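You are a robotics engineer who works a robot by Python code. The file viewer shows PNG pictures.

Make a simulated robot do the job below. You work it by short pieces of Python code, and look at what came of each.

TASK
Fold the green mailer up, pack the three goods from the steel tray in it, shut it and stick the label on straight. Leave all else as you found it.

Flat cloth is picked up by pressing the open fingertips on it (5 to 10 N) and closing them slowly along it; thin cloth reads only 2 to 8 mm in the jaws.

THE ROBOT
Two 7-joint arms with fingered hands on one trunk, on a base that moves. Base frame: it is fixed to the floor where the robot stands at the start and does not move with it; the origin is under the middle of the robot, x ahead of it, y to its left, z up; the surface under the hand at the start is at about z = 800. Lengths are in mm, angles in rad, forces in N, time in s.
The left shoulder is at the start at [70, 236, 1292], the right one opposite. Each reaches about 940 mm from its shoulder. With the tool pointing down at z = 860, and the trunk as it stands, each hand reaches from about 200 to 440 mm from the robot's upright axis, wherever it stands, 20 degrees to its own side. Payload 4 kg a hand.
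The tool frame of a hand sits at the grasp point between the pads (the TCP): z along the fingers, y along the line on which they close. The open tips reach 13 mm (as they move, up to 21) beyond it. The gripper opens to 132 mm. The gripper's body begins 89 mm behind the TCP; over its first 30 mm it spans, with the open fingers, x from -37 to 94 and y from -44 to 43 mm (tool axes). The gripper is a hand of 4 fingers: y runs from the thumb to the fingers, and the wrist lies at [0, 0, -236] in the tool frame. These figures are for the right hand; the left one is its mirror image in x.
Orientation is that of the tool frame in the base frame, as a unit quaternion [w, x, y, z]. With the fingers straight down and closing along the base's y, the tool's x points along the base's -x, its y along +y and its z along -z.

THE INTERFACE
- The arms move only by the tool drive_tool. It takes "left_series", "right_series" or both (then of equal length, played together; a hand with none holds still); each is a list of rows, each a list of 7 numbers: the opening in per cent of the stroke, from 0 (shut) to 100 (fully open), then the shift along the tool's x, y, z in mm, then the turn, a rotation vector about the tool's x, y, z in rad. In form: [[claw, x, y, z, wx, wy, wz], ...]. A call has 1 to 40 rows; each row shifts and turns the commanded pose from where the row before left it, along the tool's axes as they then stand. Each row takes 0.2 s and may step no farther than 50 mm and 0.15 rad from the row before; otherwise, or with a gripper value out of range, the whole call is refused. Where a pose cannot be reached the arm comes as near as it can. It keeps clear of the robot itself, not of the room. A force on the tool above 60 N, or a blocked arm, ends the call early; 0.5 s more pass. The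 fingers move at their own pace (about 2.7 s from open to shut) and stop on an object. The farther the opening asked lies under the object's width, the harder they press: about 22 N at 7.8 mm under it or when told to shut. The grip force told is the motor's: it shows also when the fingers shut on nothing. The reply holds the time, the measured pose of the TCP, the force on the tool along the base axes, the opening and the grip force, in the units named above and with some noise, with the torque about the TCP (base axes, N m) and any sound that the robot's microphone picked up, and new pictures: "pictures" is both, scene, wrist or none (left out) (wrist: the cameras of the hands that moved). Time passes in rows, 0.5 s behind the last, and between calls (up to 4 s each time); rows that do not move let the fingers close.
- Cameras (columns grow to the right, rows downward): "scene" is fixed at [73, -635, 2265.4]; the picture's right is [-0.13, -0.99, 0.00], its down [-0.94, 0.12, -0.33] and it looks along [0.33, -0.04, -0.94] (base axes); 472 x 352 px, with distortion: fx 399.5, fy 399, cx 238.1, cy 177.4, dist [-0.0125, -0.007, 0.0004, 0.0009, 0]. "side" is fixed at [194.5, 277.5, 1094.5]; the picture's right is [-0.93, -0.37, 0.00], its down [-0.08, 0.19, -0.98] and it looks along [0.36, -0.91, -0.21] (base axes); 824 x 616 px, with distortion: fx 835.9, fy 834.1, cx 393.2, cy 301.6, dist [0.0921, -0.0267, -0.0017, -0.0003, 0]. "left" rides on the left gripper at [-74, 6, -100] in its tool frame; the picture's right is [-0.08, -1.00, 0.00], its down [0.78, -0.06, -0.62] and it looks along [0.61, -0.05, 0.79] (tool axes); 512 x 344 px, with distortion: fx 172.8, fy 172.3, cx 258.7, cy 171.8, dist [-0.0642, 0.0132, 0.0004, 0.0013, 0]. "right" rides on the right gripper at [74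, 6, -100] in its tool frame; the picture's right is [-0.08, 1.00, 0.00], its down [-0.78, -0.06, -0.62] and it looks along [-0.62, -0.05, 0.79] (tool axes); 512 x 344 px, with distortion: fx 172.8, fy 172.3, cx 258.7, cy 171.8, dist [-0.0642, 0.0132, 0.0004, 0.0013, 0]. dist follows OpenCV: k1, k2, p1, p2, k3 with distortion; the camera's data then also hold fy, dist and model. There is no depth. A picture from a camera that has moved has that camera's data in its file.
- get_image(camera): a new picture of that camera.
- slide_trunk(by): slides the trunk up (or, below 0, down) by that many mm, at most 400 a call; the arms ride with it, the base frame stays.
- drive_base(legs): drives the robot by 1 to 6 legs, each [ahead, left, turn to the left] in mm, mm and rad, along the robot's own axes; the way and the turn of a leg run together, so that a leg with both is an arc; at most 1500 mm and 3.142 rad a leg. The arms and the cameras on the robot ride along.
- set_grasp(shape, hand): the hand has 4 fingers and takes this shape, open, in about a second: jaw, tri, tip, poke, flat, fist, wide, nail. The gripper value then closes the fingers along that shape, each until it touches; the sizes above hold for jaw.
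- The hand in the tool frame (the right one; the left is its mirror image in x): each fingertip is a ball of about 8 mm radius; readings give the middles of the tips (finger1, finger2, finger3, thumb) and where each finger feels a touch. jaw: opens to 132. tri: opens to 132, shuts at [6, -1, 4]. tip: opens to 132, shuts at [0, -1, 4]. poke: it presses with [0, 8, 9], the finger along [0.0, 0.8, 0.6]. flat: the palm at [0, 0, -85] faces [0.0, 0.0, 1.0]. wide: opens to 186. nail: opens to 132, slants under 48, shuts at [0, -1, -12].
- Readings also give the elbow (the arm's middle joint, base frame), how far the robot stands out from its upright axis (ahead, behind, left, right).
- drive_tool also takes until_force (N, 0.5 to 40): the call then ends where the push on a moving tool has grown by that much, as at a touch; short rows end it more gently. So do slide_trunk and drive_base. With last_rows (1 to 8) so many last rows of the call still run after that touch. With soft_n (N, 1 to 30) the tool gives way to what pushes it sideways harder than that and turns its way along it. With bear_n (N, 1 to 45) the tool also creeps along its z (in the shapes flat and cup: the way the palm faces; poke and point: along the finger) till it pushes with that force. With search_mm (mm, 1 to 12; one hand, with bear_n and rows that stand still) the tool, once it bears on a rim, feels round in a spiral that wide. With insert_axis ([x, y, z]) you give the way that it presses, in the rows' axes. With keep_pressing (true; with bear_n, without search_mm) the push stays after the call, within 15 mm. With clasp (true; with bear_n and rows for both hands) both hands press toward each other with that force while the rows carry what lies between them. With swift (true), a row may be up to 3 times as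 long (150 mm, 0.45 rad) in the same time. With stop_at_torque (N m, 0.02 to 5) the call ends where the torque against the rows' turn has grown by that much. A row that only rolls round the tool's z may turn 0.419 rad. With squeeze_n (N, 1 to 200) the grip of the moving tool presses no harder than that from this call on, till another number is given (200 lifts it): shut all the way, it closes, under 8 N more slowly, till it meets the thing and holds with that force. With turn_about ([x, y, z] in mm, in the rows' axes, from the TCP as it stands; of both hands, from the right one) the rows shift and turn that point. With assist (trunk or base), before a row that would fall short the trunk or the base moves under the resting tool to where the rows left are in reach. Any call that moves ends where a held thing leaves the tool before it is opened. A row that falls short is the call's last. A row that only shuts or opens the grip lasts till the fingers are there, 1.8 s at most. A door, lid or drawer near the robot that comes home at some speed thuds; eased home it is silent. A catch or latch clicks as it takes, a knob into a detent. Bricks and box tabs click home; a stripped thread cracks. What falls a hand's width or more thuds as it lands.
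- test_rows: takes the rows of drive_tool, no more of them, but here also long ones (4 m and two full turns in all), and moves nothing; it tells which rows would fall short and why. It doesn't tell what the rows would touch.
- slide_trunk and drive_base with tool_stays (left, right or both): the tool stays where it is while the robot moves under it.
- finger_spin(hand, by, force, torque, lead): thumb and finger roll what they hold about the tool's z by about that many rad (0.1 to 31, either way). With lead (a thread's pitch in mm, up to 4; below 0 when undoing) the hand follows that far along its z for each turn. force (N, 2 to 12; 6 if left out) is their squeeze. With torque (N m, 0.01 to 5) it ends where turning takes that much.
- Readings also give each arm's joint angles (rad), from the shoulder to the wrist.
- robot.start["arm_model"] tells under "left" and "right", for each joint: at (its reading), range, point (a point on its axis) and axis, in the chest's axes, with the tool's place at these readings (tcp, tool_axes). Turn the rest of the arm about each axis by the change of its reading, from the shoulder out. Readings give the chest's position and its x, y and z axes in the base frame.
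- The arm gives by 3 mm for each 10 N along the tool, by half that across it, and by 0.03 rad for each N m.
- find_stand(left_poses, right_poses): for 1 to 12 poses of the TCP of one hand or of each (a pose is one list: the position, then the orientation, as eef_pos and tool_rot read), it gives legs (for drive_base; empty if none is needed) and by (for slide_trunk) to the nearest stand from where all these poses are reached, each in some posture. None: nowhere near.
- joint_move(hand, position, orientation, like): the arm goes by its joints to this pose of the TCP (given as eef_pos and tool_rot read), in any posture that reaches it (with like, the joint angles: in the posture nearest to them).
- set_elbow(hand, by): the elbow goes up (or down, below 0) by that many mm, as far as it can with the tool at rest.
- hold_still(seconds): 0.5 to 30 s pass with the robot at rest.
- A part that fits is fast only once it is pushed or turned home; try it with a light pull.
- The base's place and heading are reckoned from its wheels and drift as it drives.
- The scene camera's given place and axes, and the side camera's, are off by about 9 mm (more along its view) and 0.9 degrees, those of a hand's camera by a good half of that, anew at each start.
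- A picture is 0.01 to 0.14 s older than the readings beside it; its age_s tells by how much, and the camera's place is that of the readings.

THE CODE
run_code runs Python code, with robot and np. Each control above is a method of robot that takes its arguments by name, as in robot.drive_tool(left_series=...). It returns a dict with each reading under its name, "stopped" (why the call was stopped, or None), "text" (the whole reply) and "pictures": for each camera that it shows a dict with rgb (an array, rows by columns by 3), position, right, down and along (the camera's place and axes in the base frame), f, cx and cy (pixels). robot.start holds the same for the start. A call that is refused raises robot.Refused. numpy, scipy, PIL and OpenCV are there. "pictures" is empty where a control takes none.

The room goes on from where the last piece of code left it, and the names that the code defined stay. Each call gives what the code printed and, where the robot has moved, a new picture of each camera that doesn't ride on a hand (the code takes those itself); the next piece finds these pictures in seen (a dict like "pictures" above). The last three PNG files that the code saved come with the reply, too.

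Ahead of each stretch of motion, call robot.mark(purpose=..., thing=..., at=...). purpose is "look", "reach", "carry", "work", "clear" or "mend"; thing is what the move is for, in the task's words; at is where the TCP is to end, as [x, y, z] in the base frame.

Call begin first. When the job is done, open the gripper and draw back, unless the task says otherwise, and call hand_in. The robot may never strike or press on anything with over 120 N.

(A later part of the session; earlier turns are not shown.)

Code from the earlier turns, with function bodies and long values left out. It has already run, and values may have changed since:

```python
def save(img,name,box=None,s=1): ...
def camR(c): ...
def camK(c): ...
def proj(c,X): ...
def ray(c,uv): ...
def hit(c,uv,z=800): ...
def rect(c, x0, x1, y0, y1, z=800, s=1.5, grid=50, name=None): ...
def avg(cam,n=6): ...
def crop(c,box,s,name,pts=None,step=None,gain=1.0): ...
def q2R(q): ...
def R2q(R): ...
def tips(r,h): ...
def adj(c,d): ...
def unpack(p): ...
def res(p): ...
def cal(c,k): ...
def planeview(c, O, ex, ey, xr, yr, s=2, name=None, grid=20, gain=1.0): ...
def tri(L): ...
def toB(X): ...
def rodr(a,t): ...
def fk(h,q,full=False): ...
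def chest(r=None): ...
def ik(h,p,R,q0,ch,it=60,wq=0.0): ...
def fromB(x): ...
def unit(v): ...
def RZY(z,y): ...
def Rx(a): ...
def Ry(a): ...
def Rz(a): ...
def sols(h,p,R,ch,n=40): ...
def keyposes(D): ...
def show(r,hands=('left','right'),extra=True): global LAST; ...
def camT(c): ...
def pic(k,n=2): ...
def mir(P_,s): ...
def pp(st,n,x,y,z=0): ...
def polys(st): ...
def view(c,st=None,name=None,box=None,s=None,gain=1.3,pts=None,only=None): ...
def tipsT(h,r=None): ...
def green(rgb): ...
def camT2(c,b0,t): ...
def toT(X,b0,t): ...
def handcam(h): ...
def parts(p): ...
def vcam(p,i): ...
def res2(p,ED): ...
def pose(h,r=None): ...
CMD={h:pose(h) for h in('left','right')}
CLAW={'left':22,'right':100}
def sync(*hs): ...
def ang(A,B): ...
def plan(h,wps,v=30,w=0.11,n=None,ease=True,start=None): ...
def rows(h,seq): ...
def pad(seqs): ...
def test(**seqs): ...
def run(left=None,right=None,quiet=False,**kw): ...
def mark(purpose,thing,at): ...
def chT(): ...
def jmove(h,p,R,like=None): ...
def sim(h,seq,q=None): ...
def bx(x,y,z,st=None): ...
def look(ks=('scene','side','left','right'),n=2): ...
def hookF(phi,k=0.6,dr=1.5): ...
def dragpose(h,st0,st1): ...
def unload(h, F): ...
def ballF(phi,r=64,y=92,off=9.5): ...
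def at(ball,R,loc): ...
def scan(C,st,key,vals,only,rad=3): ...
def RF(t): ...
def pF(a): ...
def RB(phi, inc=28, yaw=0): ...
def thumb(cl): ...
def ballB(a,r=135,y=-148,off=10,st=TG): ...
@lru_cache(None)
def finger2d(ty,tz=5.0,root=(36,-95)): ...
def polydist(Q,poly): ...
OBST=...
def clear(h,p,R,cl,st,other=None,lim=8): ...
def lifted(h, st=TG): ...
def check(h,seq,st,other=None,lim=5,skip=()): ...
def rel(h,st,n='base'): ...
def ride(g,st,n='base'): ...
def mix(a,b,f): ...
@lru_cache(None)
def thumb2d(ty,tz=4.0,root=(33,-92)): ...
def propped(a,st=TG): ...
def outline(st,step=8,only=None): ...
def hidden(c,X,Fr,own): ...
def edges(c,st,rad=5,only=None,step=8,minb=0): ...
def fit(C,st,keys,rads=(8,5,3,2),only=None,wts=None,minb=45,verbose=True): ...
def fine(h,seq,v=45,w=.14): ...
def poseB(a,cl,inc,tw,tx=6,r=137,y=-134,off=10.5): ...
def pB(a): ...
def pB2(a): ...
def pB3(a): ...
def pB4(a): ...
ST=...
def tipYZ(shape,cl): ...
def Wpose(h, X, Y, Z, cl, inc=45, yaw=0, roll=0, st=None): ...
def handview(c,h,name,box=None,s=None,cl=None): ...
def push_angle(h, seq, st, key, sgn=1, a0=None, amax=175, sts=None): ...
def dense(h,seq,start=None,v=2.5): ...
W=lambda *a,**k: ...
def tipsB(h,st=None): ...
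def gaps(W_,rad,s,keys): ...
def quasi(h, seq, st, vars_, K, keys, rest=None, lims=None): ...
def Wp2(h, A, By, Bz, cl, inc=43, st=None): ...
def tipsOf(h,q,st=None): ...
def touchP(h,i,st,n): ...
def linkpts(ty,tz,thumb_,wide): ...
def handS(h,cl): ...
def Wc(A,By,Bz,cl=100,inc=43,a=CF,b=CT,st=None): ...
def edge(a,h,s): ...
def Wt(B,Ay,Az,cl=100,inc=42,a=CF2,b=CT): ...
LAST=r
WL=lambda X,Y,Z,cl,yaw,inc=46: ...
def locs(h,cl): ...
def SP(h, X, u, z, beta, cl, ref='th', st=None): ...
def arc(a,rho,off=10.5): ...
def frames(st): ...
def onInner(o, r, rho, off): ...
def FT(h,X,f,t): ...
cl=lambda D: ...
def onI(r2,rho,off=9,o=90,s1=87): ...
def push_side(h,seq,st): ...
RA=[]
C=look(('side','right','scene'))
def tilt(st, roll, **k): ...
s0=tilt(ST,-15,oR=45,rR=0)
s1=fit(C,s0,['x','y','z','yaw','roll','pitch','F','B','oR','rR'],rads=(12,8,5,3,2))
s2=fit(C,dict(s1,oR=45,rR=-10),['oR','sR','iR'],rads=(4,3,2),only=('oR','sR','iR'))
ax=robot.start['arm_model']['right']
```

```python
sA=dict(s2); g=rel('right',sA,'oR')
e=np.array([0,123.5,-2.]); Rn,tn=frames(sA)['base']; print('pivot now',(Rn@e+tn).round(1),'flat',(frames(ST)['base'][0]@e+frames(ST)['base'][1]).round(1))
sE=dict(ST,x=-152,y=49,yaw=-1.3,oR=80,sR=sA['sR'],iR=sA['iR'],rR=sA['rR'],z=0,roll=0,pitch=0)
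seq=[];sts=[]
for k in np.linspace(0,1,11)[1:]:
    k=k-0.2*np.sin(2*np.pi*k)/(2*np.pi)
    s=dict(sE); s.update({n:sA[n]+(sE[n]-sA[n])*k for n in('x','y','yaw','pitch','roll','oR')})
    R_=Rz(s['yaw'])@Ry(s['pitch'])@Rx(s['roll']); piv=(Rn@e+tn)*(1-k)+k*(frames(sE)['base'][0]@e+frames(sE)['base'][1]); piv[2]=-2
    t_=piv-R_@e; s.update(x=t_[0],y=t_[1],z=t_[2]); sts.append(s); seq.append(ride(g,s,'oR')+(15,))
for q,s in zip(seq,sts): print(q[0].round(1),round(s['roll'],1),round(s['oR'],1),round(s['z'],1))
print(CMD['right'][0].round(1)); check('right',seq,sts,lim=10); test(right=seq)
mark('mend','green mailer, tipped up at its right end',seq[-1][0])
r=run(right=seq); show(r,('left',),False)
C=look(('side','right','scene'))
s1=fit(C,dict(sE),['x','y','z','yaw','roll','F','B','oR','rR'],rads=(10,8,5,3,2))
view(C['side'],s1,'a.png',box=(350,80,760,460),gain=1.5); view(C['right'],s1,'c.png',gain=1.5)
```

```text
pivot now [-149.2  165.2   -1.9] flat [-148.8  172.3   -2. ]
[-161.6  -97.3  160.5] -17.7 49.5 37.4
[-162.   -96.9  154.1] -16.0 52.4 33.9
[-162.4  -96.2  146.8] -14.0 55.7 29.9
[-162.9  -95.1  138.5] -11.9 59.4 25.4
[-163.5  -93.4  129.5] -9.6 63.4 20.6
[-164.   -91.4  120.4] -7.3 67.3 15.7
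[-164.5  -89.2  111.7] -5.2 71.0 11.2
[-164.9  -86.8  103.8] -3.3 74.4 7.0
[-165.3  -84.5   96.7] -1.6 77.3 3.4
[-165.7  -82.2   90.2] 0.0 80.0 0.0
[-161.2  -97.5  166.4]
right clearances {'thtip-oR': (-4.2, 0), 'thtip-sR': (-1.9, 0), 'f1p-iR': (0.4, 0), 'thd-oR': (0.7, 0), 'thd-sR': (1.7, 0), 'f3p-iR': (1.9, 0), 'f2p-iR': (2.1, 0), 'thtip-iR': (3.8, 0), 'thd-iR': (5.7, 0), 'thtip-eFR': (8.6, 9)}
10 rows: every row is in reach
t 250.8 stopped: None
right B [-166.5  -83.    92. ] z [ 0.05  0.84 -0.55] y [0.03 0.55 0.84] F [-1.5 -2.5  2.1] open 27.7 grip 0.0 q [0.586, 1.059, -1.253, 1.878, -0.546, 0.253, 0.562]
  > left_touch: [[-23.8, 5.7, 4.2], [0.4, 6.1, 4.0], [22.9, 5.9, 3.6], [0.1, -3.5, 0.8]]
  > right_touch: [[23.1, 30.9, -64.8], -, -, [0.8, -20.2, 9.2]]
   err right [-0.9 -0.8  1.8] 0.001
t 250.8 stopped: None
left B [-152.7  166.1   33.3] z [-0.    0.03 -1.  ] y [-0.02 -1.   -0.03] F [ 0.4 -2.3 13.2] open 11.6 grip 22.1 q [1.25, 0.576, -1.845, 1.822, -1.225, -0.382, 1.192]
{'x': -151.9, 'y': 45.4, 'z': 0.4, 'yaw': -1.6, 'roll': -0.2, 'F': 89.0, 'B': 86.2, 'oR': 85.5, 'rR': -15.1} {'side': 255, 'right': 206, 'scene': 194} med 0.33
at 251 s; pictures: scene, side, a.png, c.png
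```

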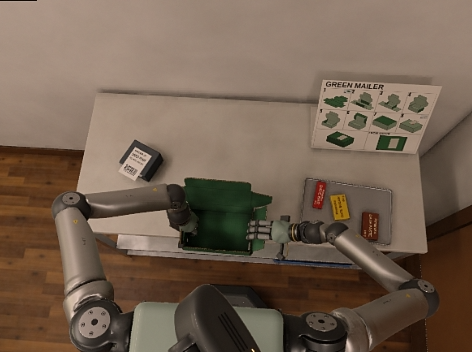

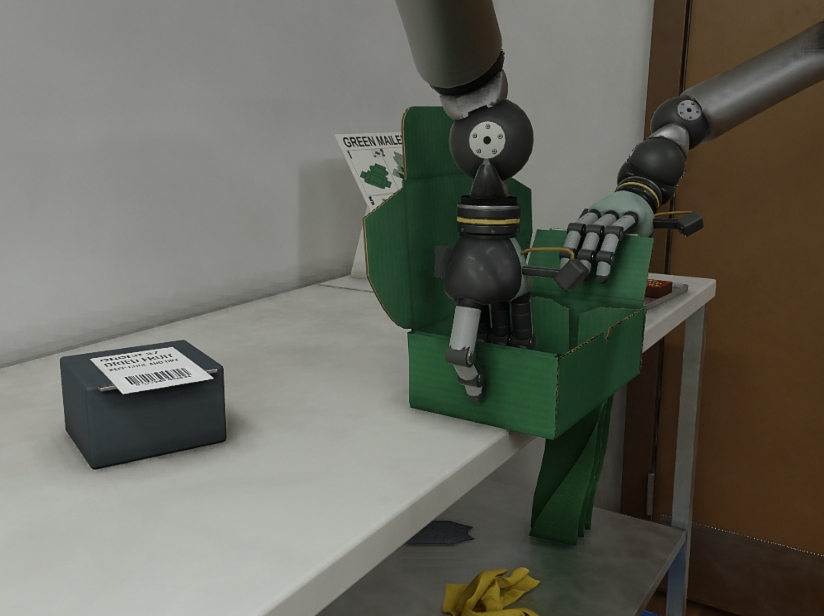

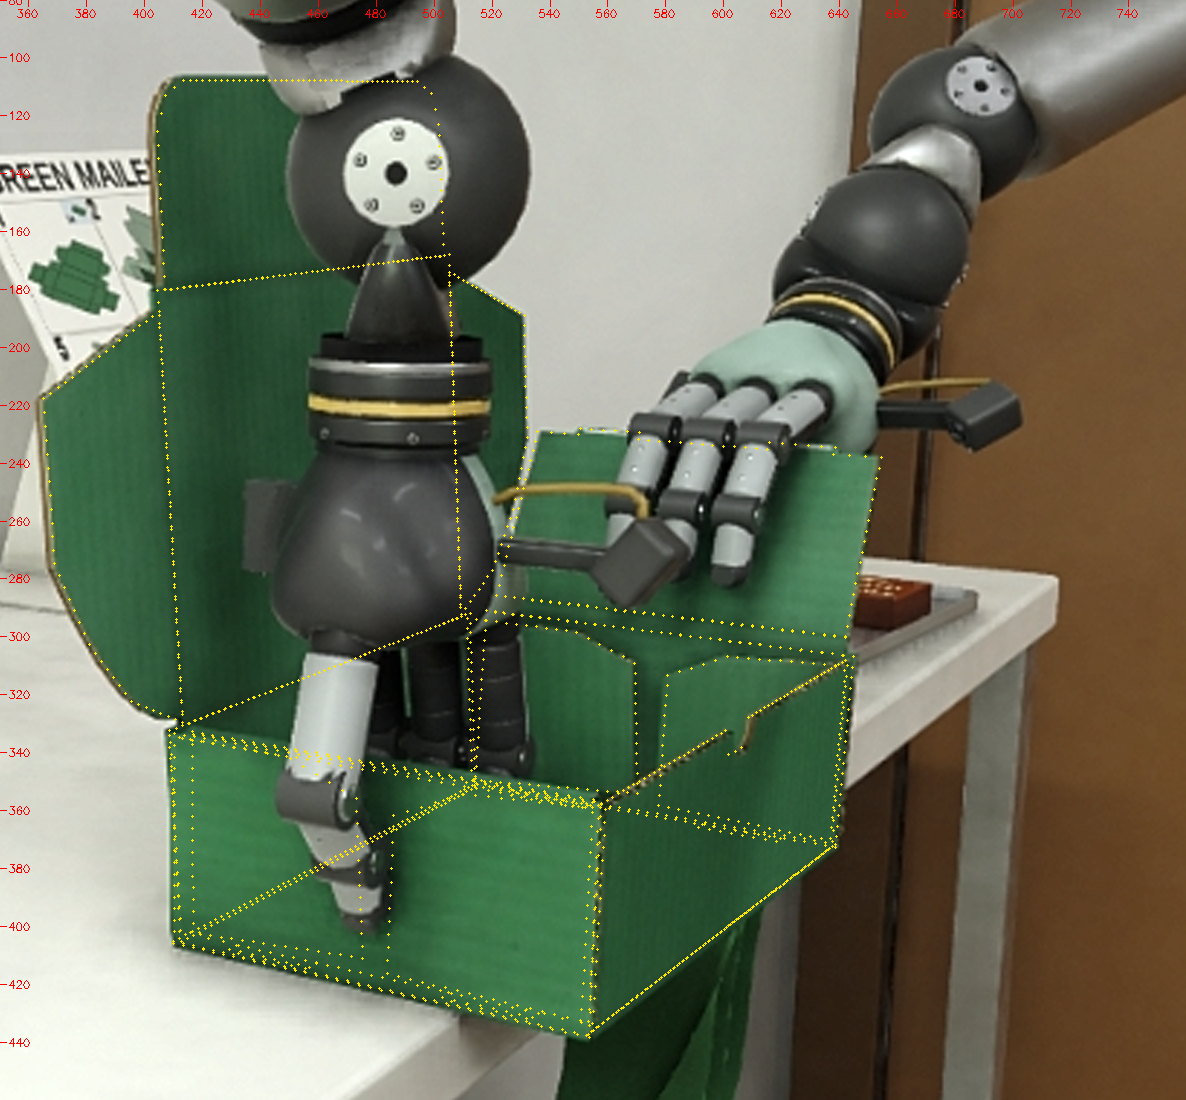

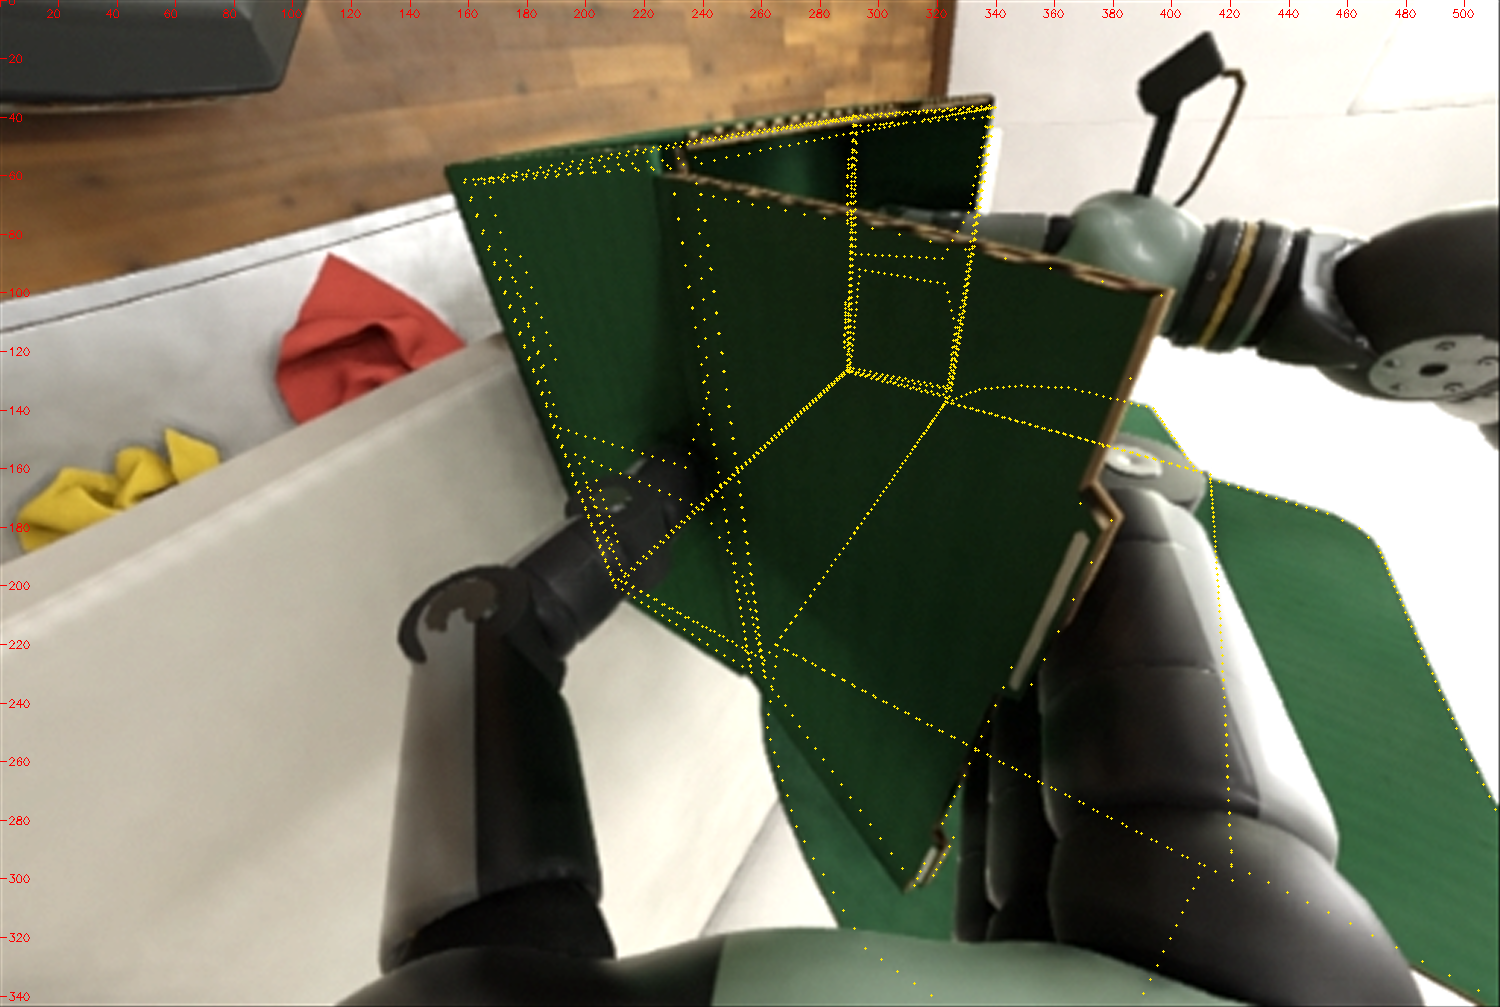

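```python
ST.update(x=-152,y=45.8,yaw=-1.6,F=89,B=86.2,oR=86,rR=0,sR=-3,iR=-10,eFR=88,eBR=88)
print(tipsB('right'),'thumb touch on oR',touchP('right',3,ST,'oR'))
print('cmd thumb',tipsOf('right',(*CMD['right'],15)))
def DT(u,z,beta,D,X=-2): return SP('right',X,u,z,beta,(D-17.5)/1.867)
B1=[DT(14,73,30,52),DT(13,73,26,60),DT(12.5,73,22,68),DT(12,73,18,76),DT(11.5,73,15,84),DT(11,73,12,92),DT(10.5,73,9,100),DT(10.5,73,5,106),DT(10.5,72.5,0,108),DT(10.5,72,-4,107),DT(10.5,70,-5,100),DT(10.5,68,-5,92),DT(10.5,66,-4,84),DT(10.5,64,-1,79)]
sts=[dict(ST,oR=min(90,87+i),sR=0,iR=-10+min(10,i*4)) for i in range(len(B1))]
for q,s in zip(B1,sts): print(tipsOf('right',q)['f2tip'],{k:v for k,v in clear('right',*q,s,None,7).items() if not k.startswith(('thtip','f3','f2'))})
test(right=B1)
```

```text
[[ -33.4 -112.1  107.2]
 [ -10.3 -113.4  108.1]
 [  12.4 -113.6  108. ]
 [ -11.4 -138.5   69.7]] thumb touch on oR [ -11.7 -194.1   -6. ]
cmd thumb {'f1tip': [-33.0, -112.0, 106.0], 'f2tip': [-10.0, -112.0, 106.0], 'f3tip': [13.0, -113.0, 106.0], 'thtip': [-10.0, -138.0, 69.0], 'cam': [-65.0, -212.0, 152.0]}
[-2.0, -110.0, 117.0] {'thd-oR': 4.6, 'thd-sR': 4.7, 'f1m-iR': -6.7, 'f1p-iR': -4.6}
[-2.0, -108.0, 127.0] {'thd-oR': 5.3, 'thd-sR': 5.5, 'f1m-iR': -7.8, 'f1p-iR': 6.3}
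[-2.0, -109.0, 136.0] {'thd-oR': 6.0, 'thd-sR': 6.3, 'f1d-iR': -1.6, 'f1m-iR': -7.9}
[-2.0, -110.0, 145.0] {'thd-oR': 6.7, 'f1tip-iR': 3.3, 'f1d-iR': -7.7, 'f1m-iR': -3.9}
[-2.0, -111.0, 154.0] {'thd-oR': 6.4, 'thd-sR': 6.9, 'f1tip-iR': 2.3, 'f1d-iR': -4.2, 'f1m-iR': 3.6}
[-2.0, -113.0, 163.0] {'thd-oR': 5.9, 'thd-sR': 6.3, 'f1tip-iR': 0.7, 'f1d-iR': -1.8}
[-2.0, -116.0, 171.0] {'thd-oR': 5.4, 'thd-sR': 5.7, 'f1tip-iR': 3.0, 'f1d-iR': 4.0}
[-2.0, -123.0, 178.0] {'thd-oR': 5.4, 'thd-sR': 5.7}
[-2.0, -132.0, 180.0] {'thd-oR': 5.4, 'thd-sR': 5.9}
[-2.0, -139.0, 179.0] {'thd-oR': 5.3, 'thd-sR': 6.3}
[-2.0, -141.0, 170.0] {'thd-oR': 5.3}
[-2.0, -140.0, 160.0] {'thd-oR': 5.2}
[-2.0, -138.0, 150.0] {'thd-eFR': 6.9, 'thd-oR': 5.1, 'f1tip-iR': 6.4}
[-2.0, -133.0, 143.0] {'thd-eFR': 6.6, 'thd-oR': 5.1, 'f1tip-iR': 1.9, 'f1d-iR': 5.2}
14 rows: every row is in reach
at 251 s; pictures: scene, side
```

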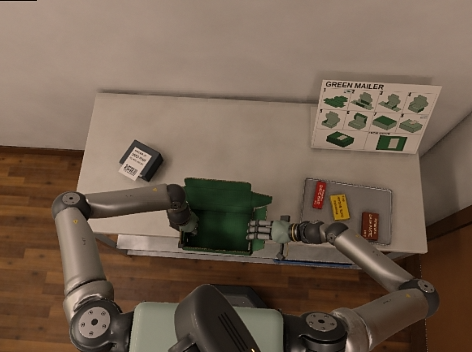

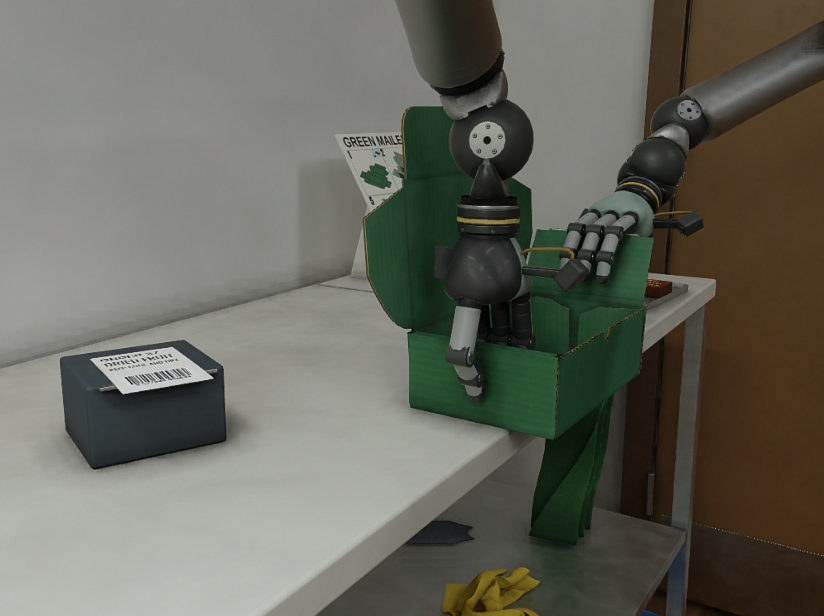

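```python
B1=[DT(15,70,33,53,-9),DT(14.5,70.5,32.5,62,-9),DT(14,71,32,71,-8),DT(13.5,71.5,31,80,-8),DT(13,72,29,89,-7),DT(12.5,72,26,97,-7),DT(12,72,22,104,-6),DT(11.5,72,17,109,-5),DT(11,72,11,111,-4),DT(10.5,72,5,111,-3),DT(10.5,72,0,110),DT(10.5,71.5,-4,107),DT(10.5,70,-5,100),DT(10.5,68,-5,92),DT(10.5,66,-4,84),DT(10.5,64,-1.5,79)]
sts=[dict(ST,oR=min(90,86.5+i*.4),sR=0,iR=-12+min(12,i*3)) for i in range(len(B1))]
for q,s in zip(B1,sts): print(tipsOf('right',q)['f2tip'],{k:v for k,v in clear('right',*q,s,None,5).items() if not k.startswith(('thtip','f3','f2'))})
mark('reach','right inner wall of the green mailer',B1[-1][0])
r=run(right=B1); print(tipsB('right')); show(r,('left',),False)
C=look(('side','right','scene'))
s1=fit(C,dict(ST,oR=90,sR=0,iR=0),['x','y','z','yaw','roll','F','B','oR','rR'],rads=(10,8,5,3,2))
view(C['side'],s1,'a.png',box=(470,180,760,400),gain=1.5); view(C['right'],s1,'c.png',gain=1.5)
```

```text
[-9.0, -108.0, 114.0] {'f1m-iR': -0.3, 'f1p-iR': -6.8}
[-9.0, -103.0, 122.0] {'f1m-iR': -0.2, 'f1p-iR': -2.9}
[-8.0, -98.0, 131.0] {'f1m-iR': 2.4, 'f1p-iR': 2.5}
[-8.0, -94.0, 139.0] {'thd-oR': 5.0}
[-7.0, -92.0, 149.0] {}
[-7.0, -91.0, 159.0] {}
[-6.0, -95.0, 168.0] {}
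[-5.0, -101.0, 176.0] {}
[-4.0, -111.0, 181.0] {}
[-3.0, -122.0, 182.0] {}
[-2.0, -132.0, 182.0] {}
[-2.0, -139.0, 178.0] {}
[-2.0, -141.0, 170.0] {}
[-2.0, -140.0, 160.0] {}
[-2.0, -138.0, 150.0] {}
[-2.0, -134.0, 143.0] {'f1tip-iR': 2.6}
t 254.5 stopped: None
right B [-159.3  -94.5  103.2] z [0.03 1.   0.03] y [-0.   -0.03  1.  ] F [ 0.4 -3.7  0.4] open 63.6 grip 14.7 q [0.435, 0.894, -1.22, 1.424, -0.342, 1.04, 0.408]
  > left_touch: [[-23.5, 5.4, 3.9], [0.1, 5.3, 4.1], [22.7, 4.9, 4.0], [0.8, -3.6, 1.0]]
  > right_touch: [-, -, -, [5.7, -45.1, 13.2]]
   err right [-1.4 -2.3 -0.9] 0.003
[[ -25.6 -136.2  142.4]
 [  -3.7 -136.4  144.7]
 [  19.4 -137.2  144. ]
 [  -2.8 -136.5   62.2]]
t 254.5 stopped: None
left B [-152.2  166.1   32.6] z [-0.    0.04 -1.  ] y [-0.02 -1.   -0.04] F [ 0.4 -1.5 14.5] open 11.7 grip 22.0 q [1.25, 0.576, -1.845, 1.822, -1.225, -0.382, 1.192]
{'x': -151.3, 'y': 46.4, 'z': 0.2, 'yaw': -1.1, 'roll': -0.1, 'F': 89.3, 'B': 86.0, 'oR': 92.0, 'rR': -2.2} {'side': 260, 'right': 119, 'scene': 176} med 0.3
at 254 s; pictures: scene, side, a.png, c.png
```

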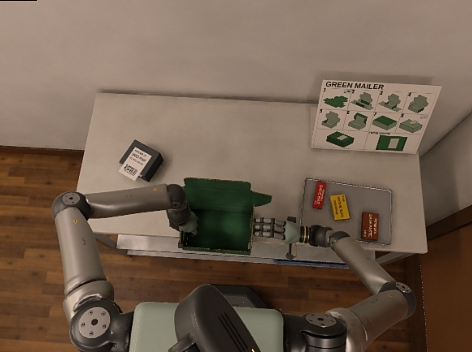

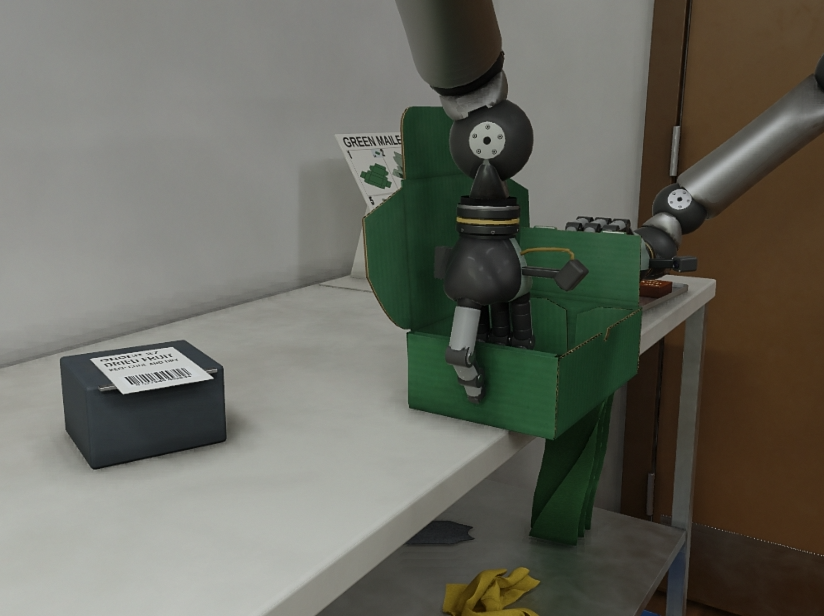

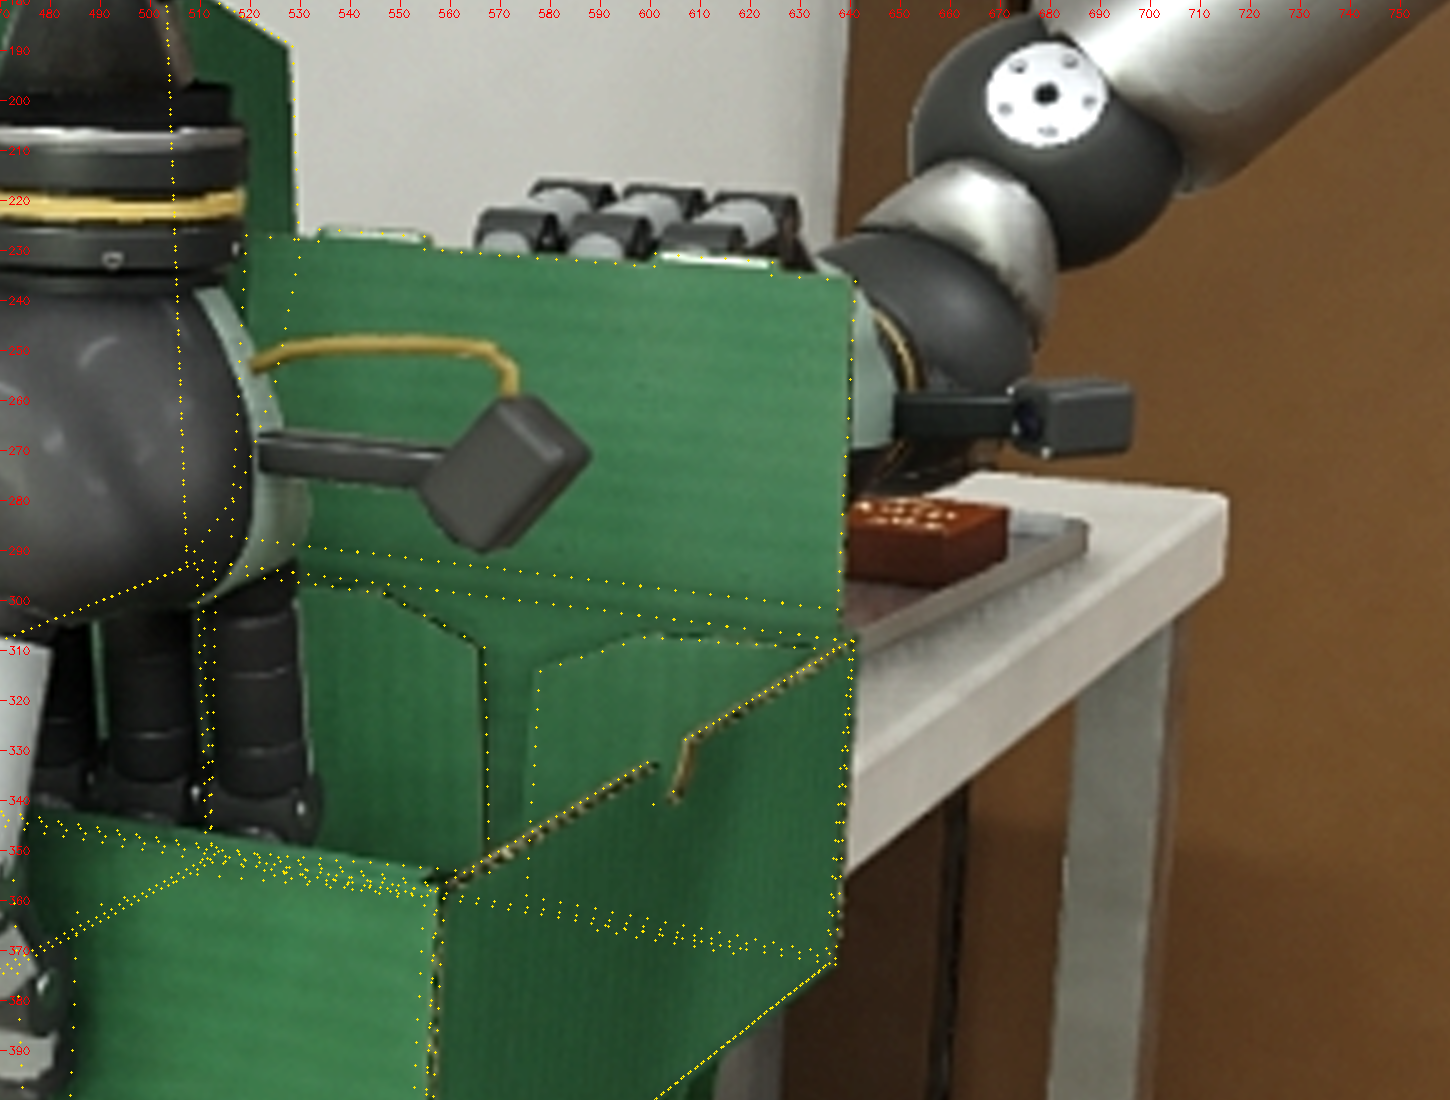

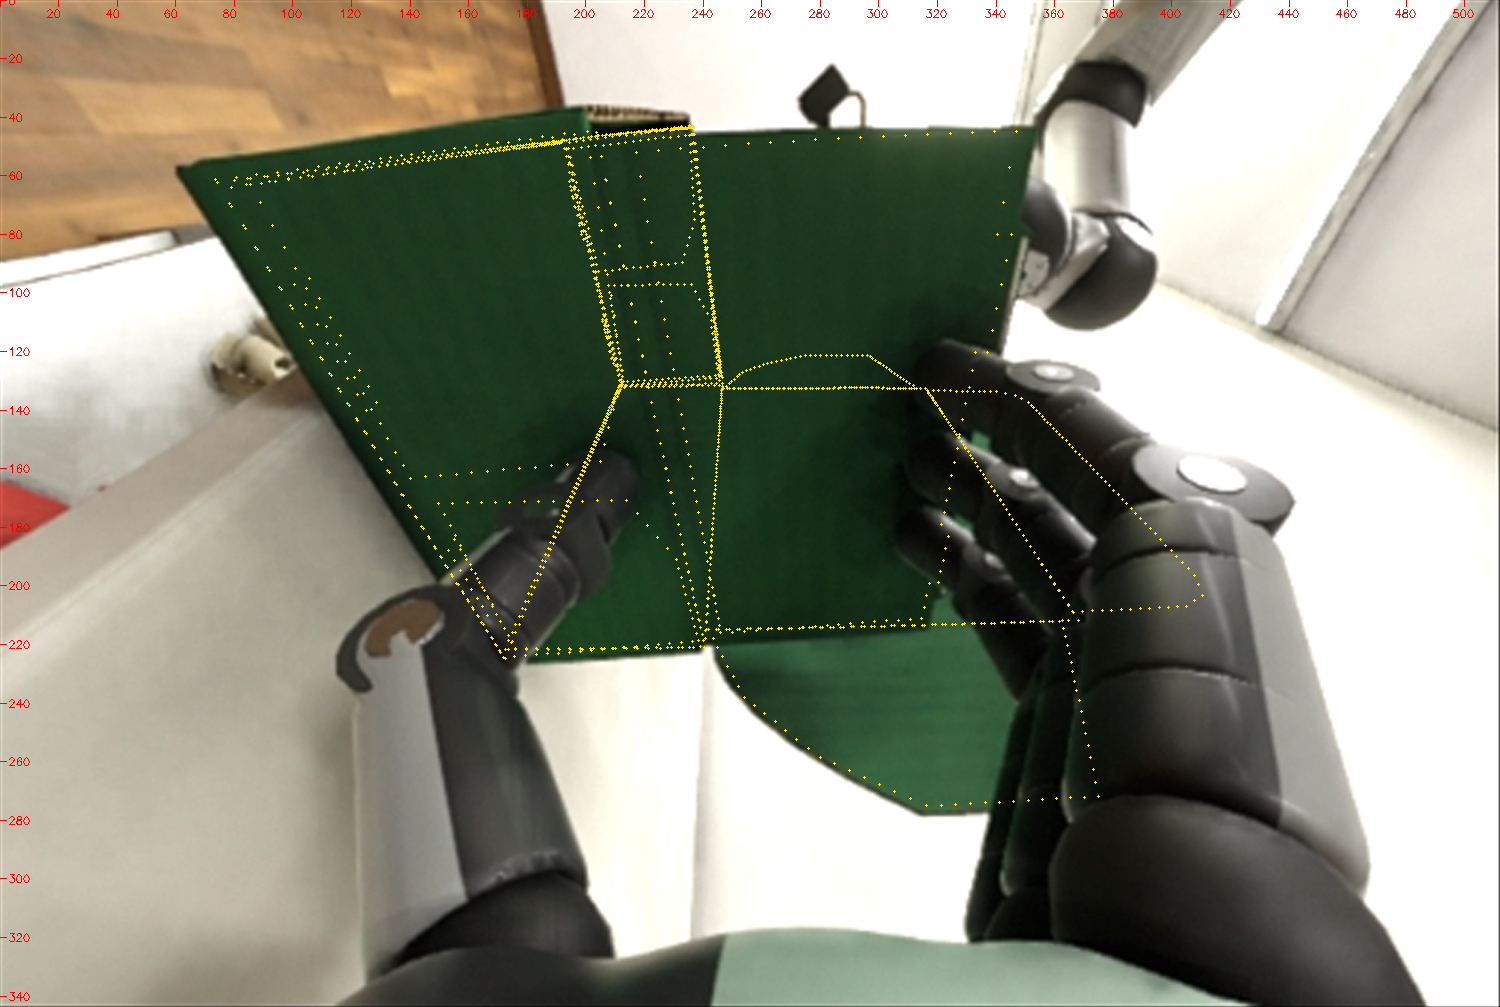

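```python
ST.update(x=-151.5,y=45.2,yaw=-1.3,F=89.3,B=86,oR=90,rR=0,sR=0,iR=0,eFR=90,eBR=90)
du=np.array([2.5,0]); F1=[];sts=[]
for r_ in[3,8,14,21,29,37,45,53,61,69,77,84,90,95]:
    r2=min(8,r_/2); F1.append(FT('right',-2,onI(r2,np.interp(r_,[0,95],[60,55]),s1=r_-r2)+du,(10.5,np.interp(r_,[0,95],[64,57])))); sts.append(dict(ST,sR=r_-r2,iR=r2))
for q,s in zip(F1,sts): print(tipsOf('right',q)['f2tip'],round(q[2]),round(np.degrees(np.arcsin(-q[1][2,2]))),{k:v for k,v in clear('right',*q,s,(*CMD['left'],0),6).items() if not k.startswith(('thtip','f3','f2'))})
F1=fine('right',F1)
if test(right=F1):
    mark('work','right inner wall of the green mailer',F1[-1][0])
    r=run(right=F1); print(tipsB('right')); show(r,('left',),False)
    C=look(('side','right','scene'))
    s1=fit(C,dict(ST,sR=87,iR=8),['x','y','z','yaw','roll','F','B','oR','iR'],rads=(8,5,3,2))
    view(C['side'],s1,'a.png',box=(470,180,760,400),gain=1.5); view(C['right'],None,'c.png',gain=1.8)
```

```text
[-2.0, -131.0, 143.0] 33 2 {'f1tip-iR': 2.5, 'f1d-iR': 5.8}
[-2.0, -125.0, 144.0] 34 6 {'f1tip-iR': 2.5, 'f1d-iR': 5.9}
[-2.0, -119.0, 143.0] 34 10 {'f1tip-iR': 2.4, 'f1d-iR': 5.9}
[-2.0, -111.0, 142.0] 35 16 {'f1tip-iR': 2.4, 'f1d-iR': 6.0}
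[-2.0, -102.0, 139.0] 35 22 {'f1tip-iR': 2.2, 'f1d-iR': 5.9}
[-2.0, -94.0, 134.0] 35 28 {'f1tip-iR': 2.0, 'f1d-iR': 5.8}
[-2.0, -86.0, 129.0] 35 34 {'thd-oR': 5.9, 'f1tip-iR': 1.8, 'f1d-iR': 5.6}
[-2.0, -80.0, 123.0] 35 40 {'thd-oR': 5.8, 'f1tip-iR': 1.5, 'f1d-iR': 5.5}
[-2.0, -74.0, 116.0] 34 46 {'thd-oR': 5.1, 'f1tip-iR': 1.1, 'f1d-iR': 5.1}
[-2.0, -69.0, 109.0] 34 52 {'thd-oR': 5.2, 'f1tip-iR': 1.0, 'f1d-iR': 5.0}
[-2.0, -66.0, 100.0] 33 58 {'thd-oR': 4.7, 'f1tip-iR': 0.6, 'f1d-iR': 4.7}
[-2.0, -64.0, 93.0] 32 63 {'thd-oR': 4.2, 'f1tip-iR': 0.2, 'f1d-iR': 4.4}
[-2.0, -63.0, 86.0] 31 67 {'thd-oR': 3.7, 'f1tip-iR': -0.1, 'f1d-iR': 4.1}
[-2.0, -62.0, 81.0] 31 71 {'thd-oR': 4.1, 'f1tip-iR': -0.1, 'f1d-iR': 4.2}
14 rows: every row is in reach
t 255.1 stopped: stopped in row 1 (right hand): the held thing left the tool; the commanded pose is now the measured one
right B [-159.3  -91.8  104.1] z [0.03 1.   0.03] y [-0.   -0.03  1.  ] F [ 0.5 -3.2  1.3] open 62.7 grip 0.1 q [0.433, 0.895, -1.218, 1.428, -0.344, 1.038, 0.408]
  > left_touch: [[-23.0, 6.6, 3.6], [-0.1, 4.2, 3.7], [22.8, 4.9, 4.0], [-0.2, -4.4, 1.9]]
  > right_touch: [-, -, -, [5.3, -46.7, 13.3]]
  > stopped in row 1 (right hand): the held thing left the tool; the commanded pose is now the measured one
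   err right [ -3.5 -38.5  30.1] 1.268
[[ -28.  -132.   143.7]
 [  -5.  -133.3  143.6]
 [  18.1 -132.7  143.6]
 [  -4.6 -132.8   62.3]]
t 255.1 stopped: stopped in row 1 (right hand): the held thing left the tool; the commanded pose is now the measured one
left B [-151.5  167.6   34.2] z [-0.    0.03 -1.  ] y [-0.02 -1.   -0.03] F [0.7 1.3 3.8] open 11.6 grip 22.0 q [1.251, 0.578, -1.843, 1.827, -1.229, -0.382, 1.196]
{'x': -153.2, 'y': 51.5, 'z': 0.2, 'yaw': -1.2, 'roll': 0.6, 'F': 90.0, 'B': 85.8, 'oR': 93.2, 'iR': 1.8} {'side': 258, 'right': 89, 'scene': 186} med 0.32
at 255 s; pictures: scene, side, a.png, c.png
```

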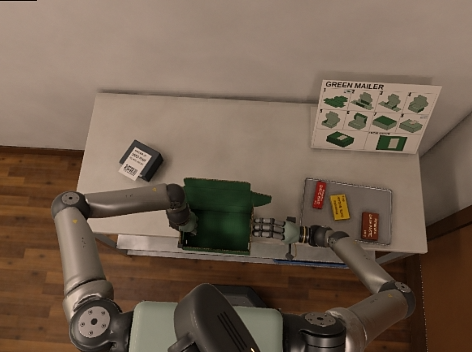

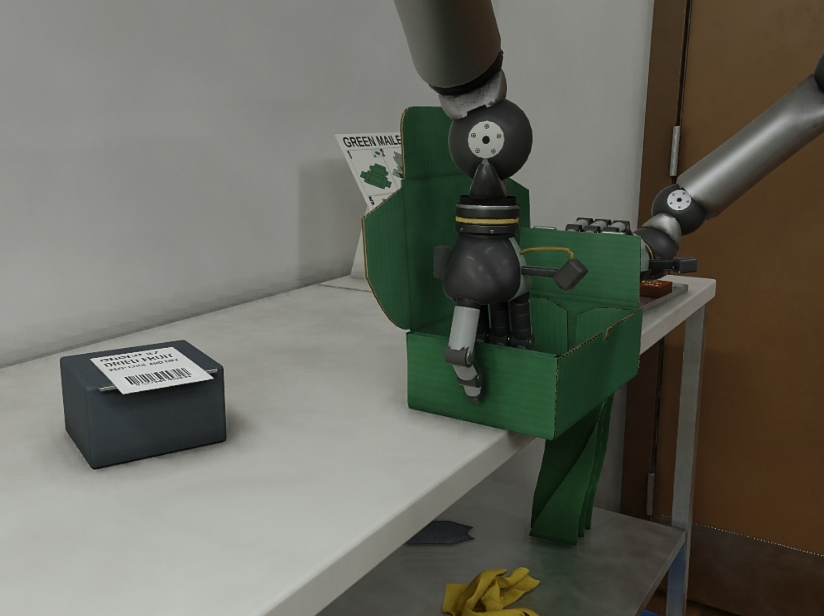

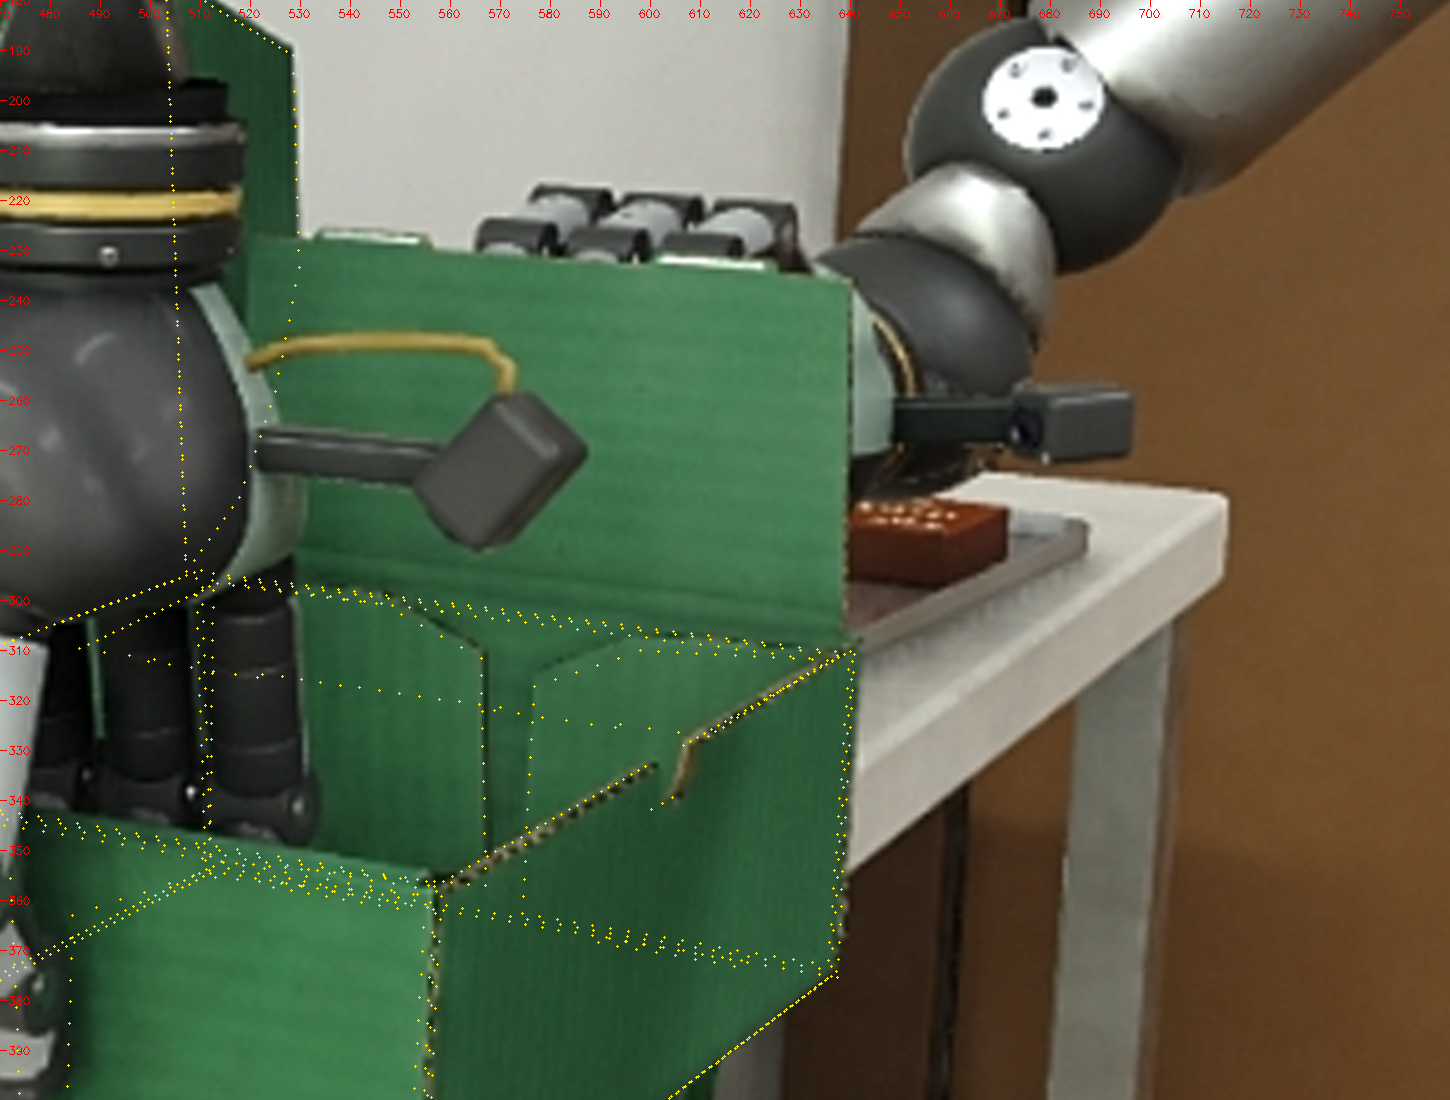

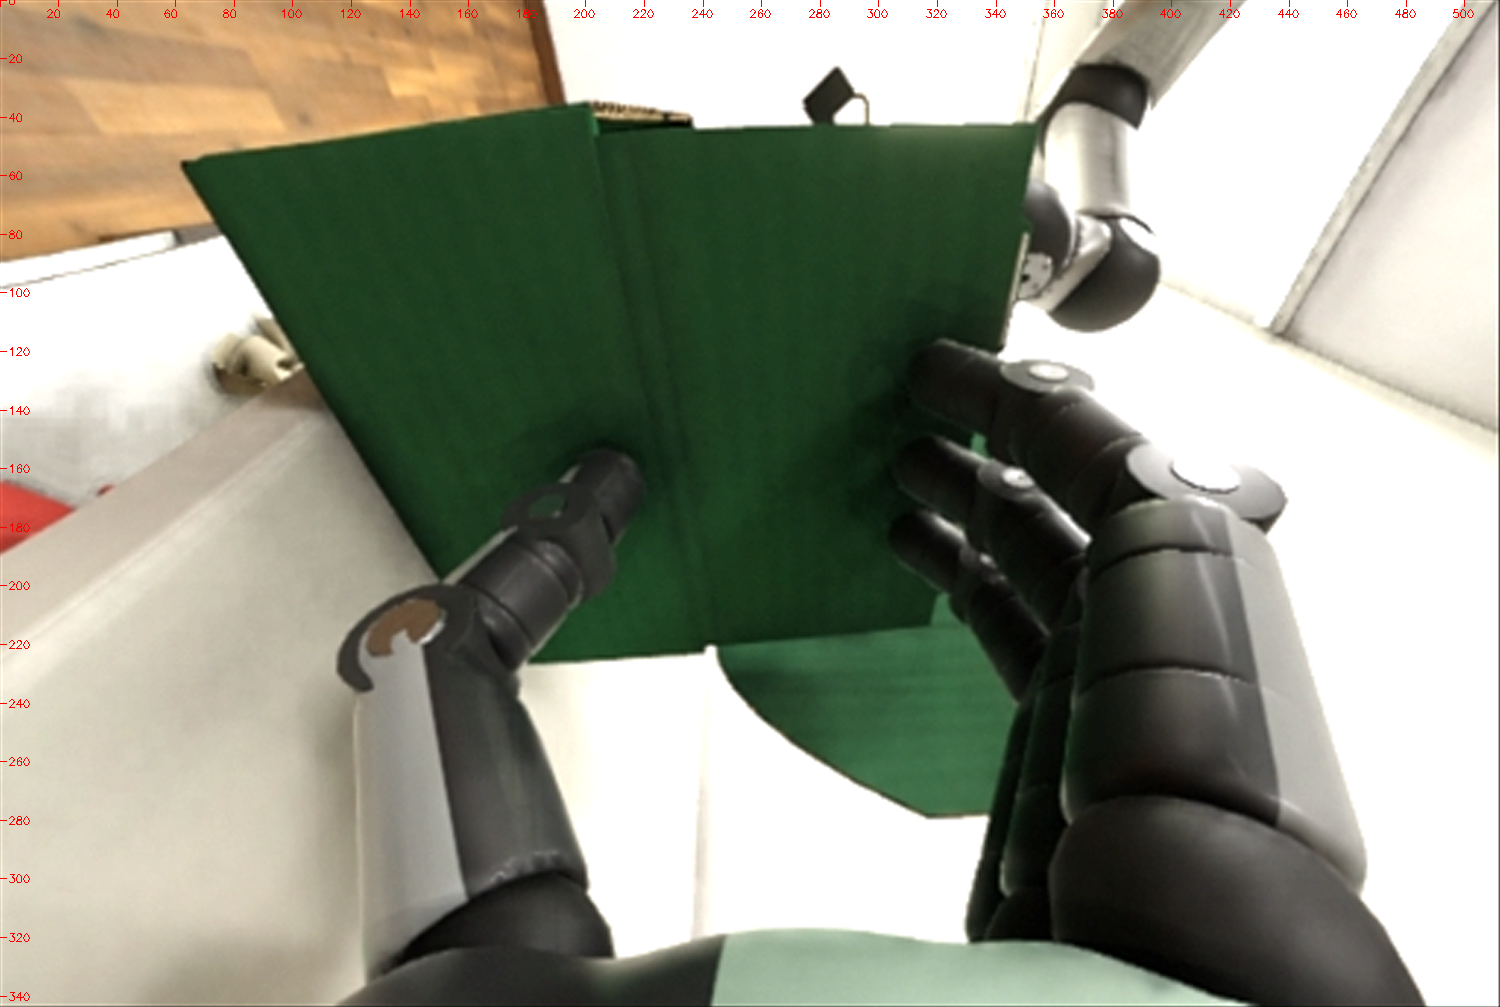

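```python
sync('left','right'); CLAW['right']=33
ST.update(x=-151.8,y=46.8,yaw=-1.2)
du=np.array([2.,0]); F1=[];sts=[]
for r_ in[4,9,15,22,29,37,45,53,61,69,77,84,90,95]:
    r2=min(8,r_/2); F1.append(FT('right',-2,onI(r2,np.interp(r_,[0,95],[60,55]),s1=r_-r2)+du,(10.5,np.interp(r_,[0,95],[63,57])))); sts.append(dict(ST,sR=r_-r2,iR=r2))
F1=fine('right',F1); pL,RL=CMD['left']; print(pL,F1[0][0],CMD['right'][0],len(F1))
L1=[(pL+np.array([0,-.3,-min(3,1.5*(i+1))]),RL,0) for i in range(len(F1))]
mark('work','right inner wall of the green mailer',F1[-1][0])
r=run(left=L1,right=F1); print(tipsB('right'))
C=look(('side','right','scene'))
s1=fit(C,dict(ST,sR=87,iR=8),['x','y','z','yaw','roll','F','B','oR','iR'],rads=(8,5,3,2))
view(C['side'],s1,'a.png',box=(470,180,760,400),gain=1.5); view(C['right'],None,'c.png',gain=1.8)
```

```text
[-151.52  167.56   34.23] [-156.65  -89.12  104.25] [-159.27  -91.8   104.13] 14
t 258.4 stopped: None
left B [-151.5  167.4   33.7] z [-0.    0.03 -1.  ] y [-0.02 -1.   -0.03] F [-0.8  2.9  7.4] open 12.2 grip 21.7 q [1.251, 0.576, -1.843, 1.824, -1.23, -0.382, 1.196]
right B [-154.5  -52.    75.8] z [ 0.01  0.32 -0.95] y [0.02 0.95 0.32] F [-1.1 -2.6  3.6] open 54.7 grip 0.7 q [0.953, 0.688, -1.393, 1.929, -1.183, -0.387, 1.07]
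  > left_touch: [[-23.4, 5.1, 4.2], [0.0, 5.6, 4.3], [22.8, 5.1, 3.9], [-0.5, -4.5, 1.0]]
  > right_touch: [[24.1, 36.1, 13.7], -, -, [0.2, -28.7, 5.4]]
   err left [0.  0.1 2.5] 0.002
   err right [ 1.4 -0.5  1.8] 0.004
[[ -23.7  -63.2   82.8]
 [  -0.6  -63.    83.3]
 [  22.4  -62.6   83.4]
 [  -0.5 -131.9   60.5]]
{'x': -151.9, 'y': 49.0, 'z': 0.3, 'yaw': -1.4, 'roll': 0.1, 'F': 89.3, 'B': 86.2, 'oR': 86.4, 'iR': 12.2} {'side': 284, 'right': 117, 'scene': 93} med 0.27
at 258 s; pictures: scene, side, a.png, c.png
```

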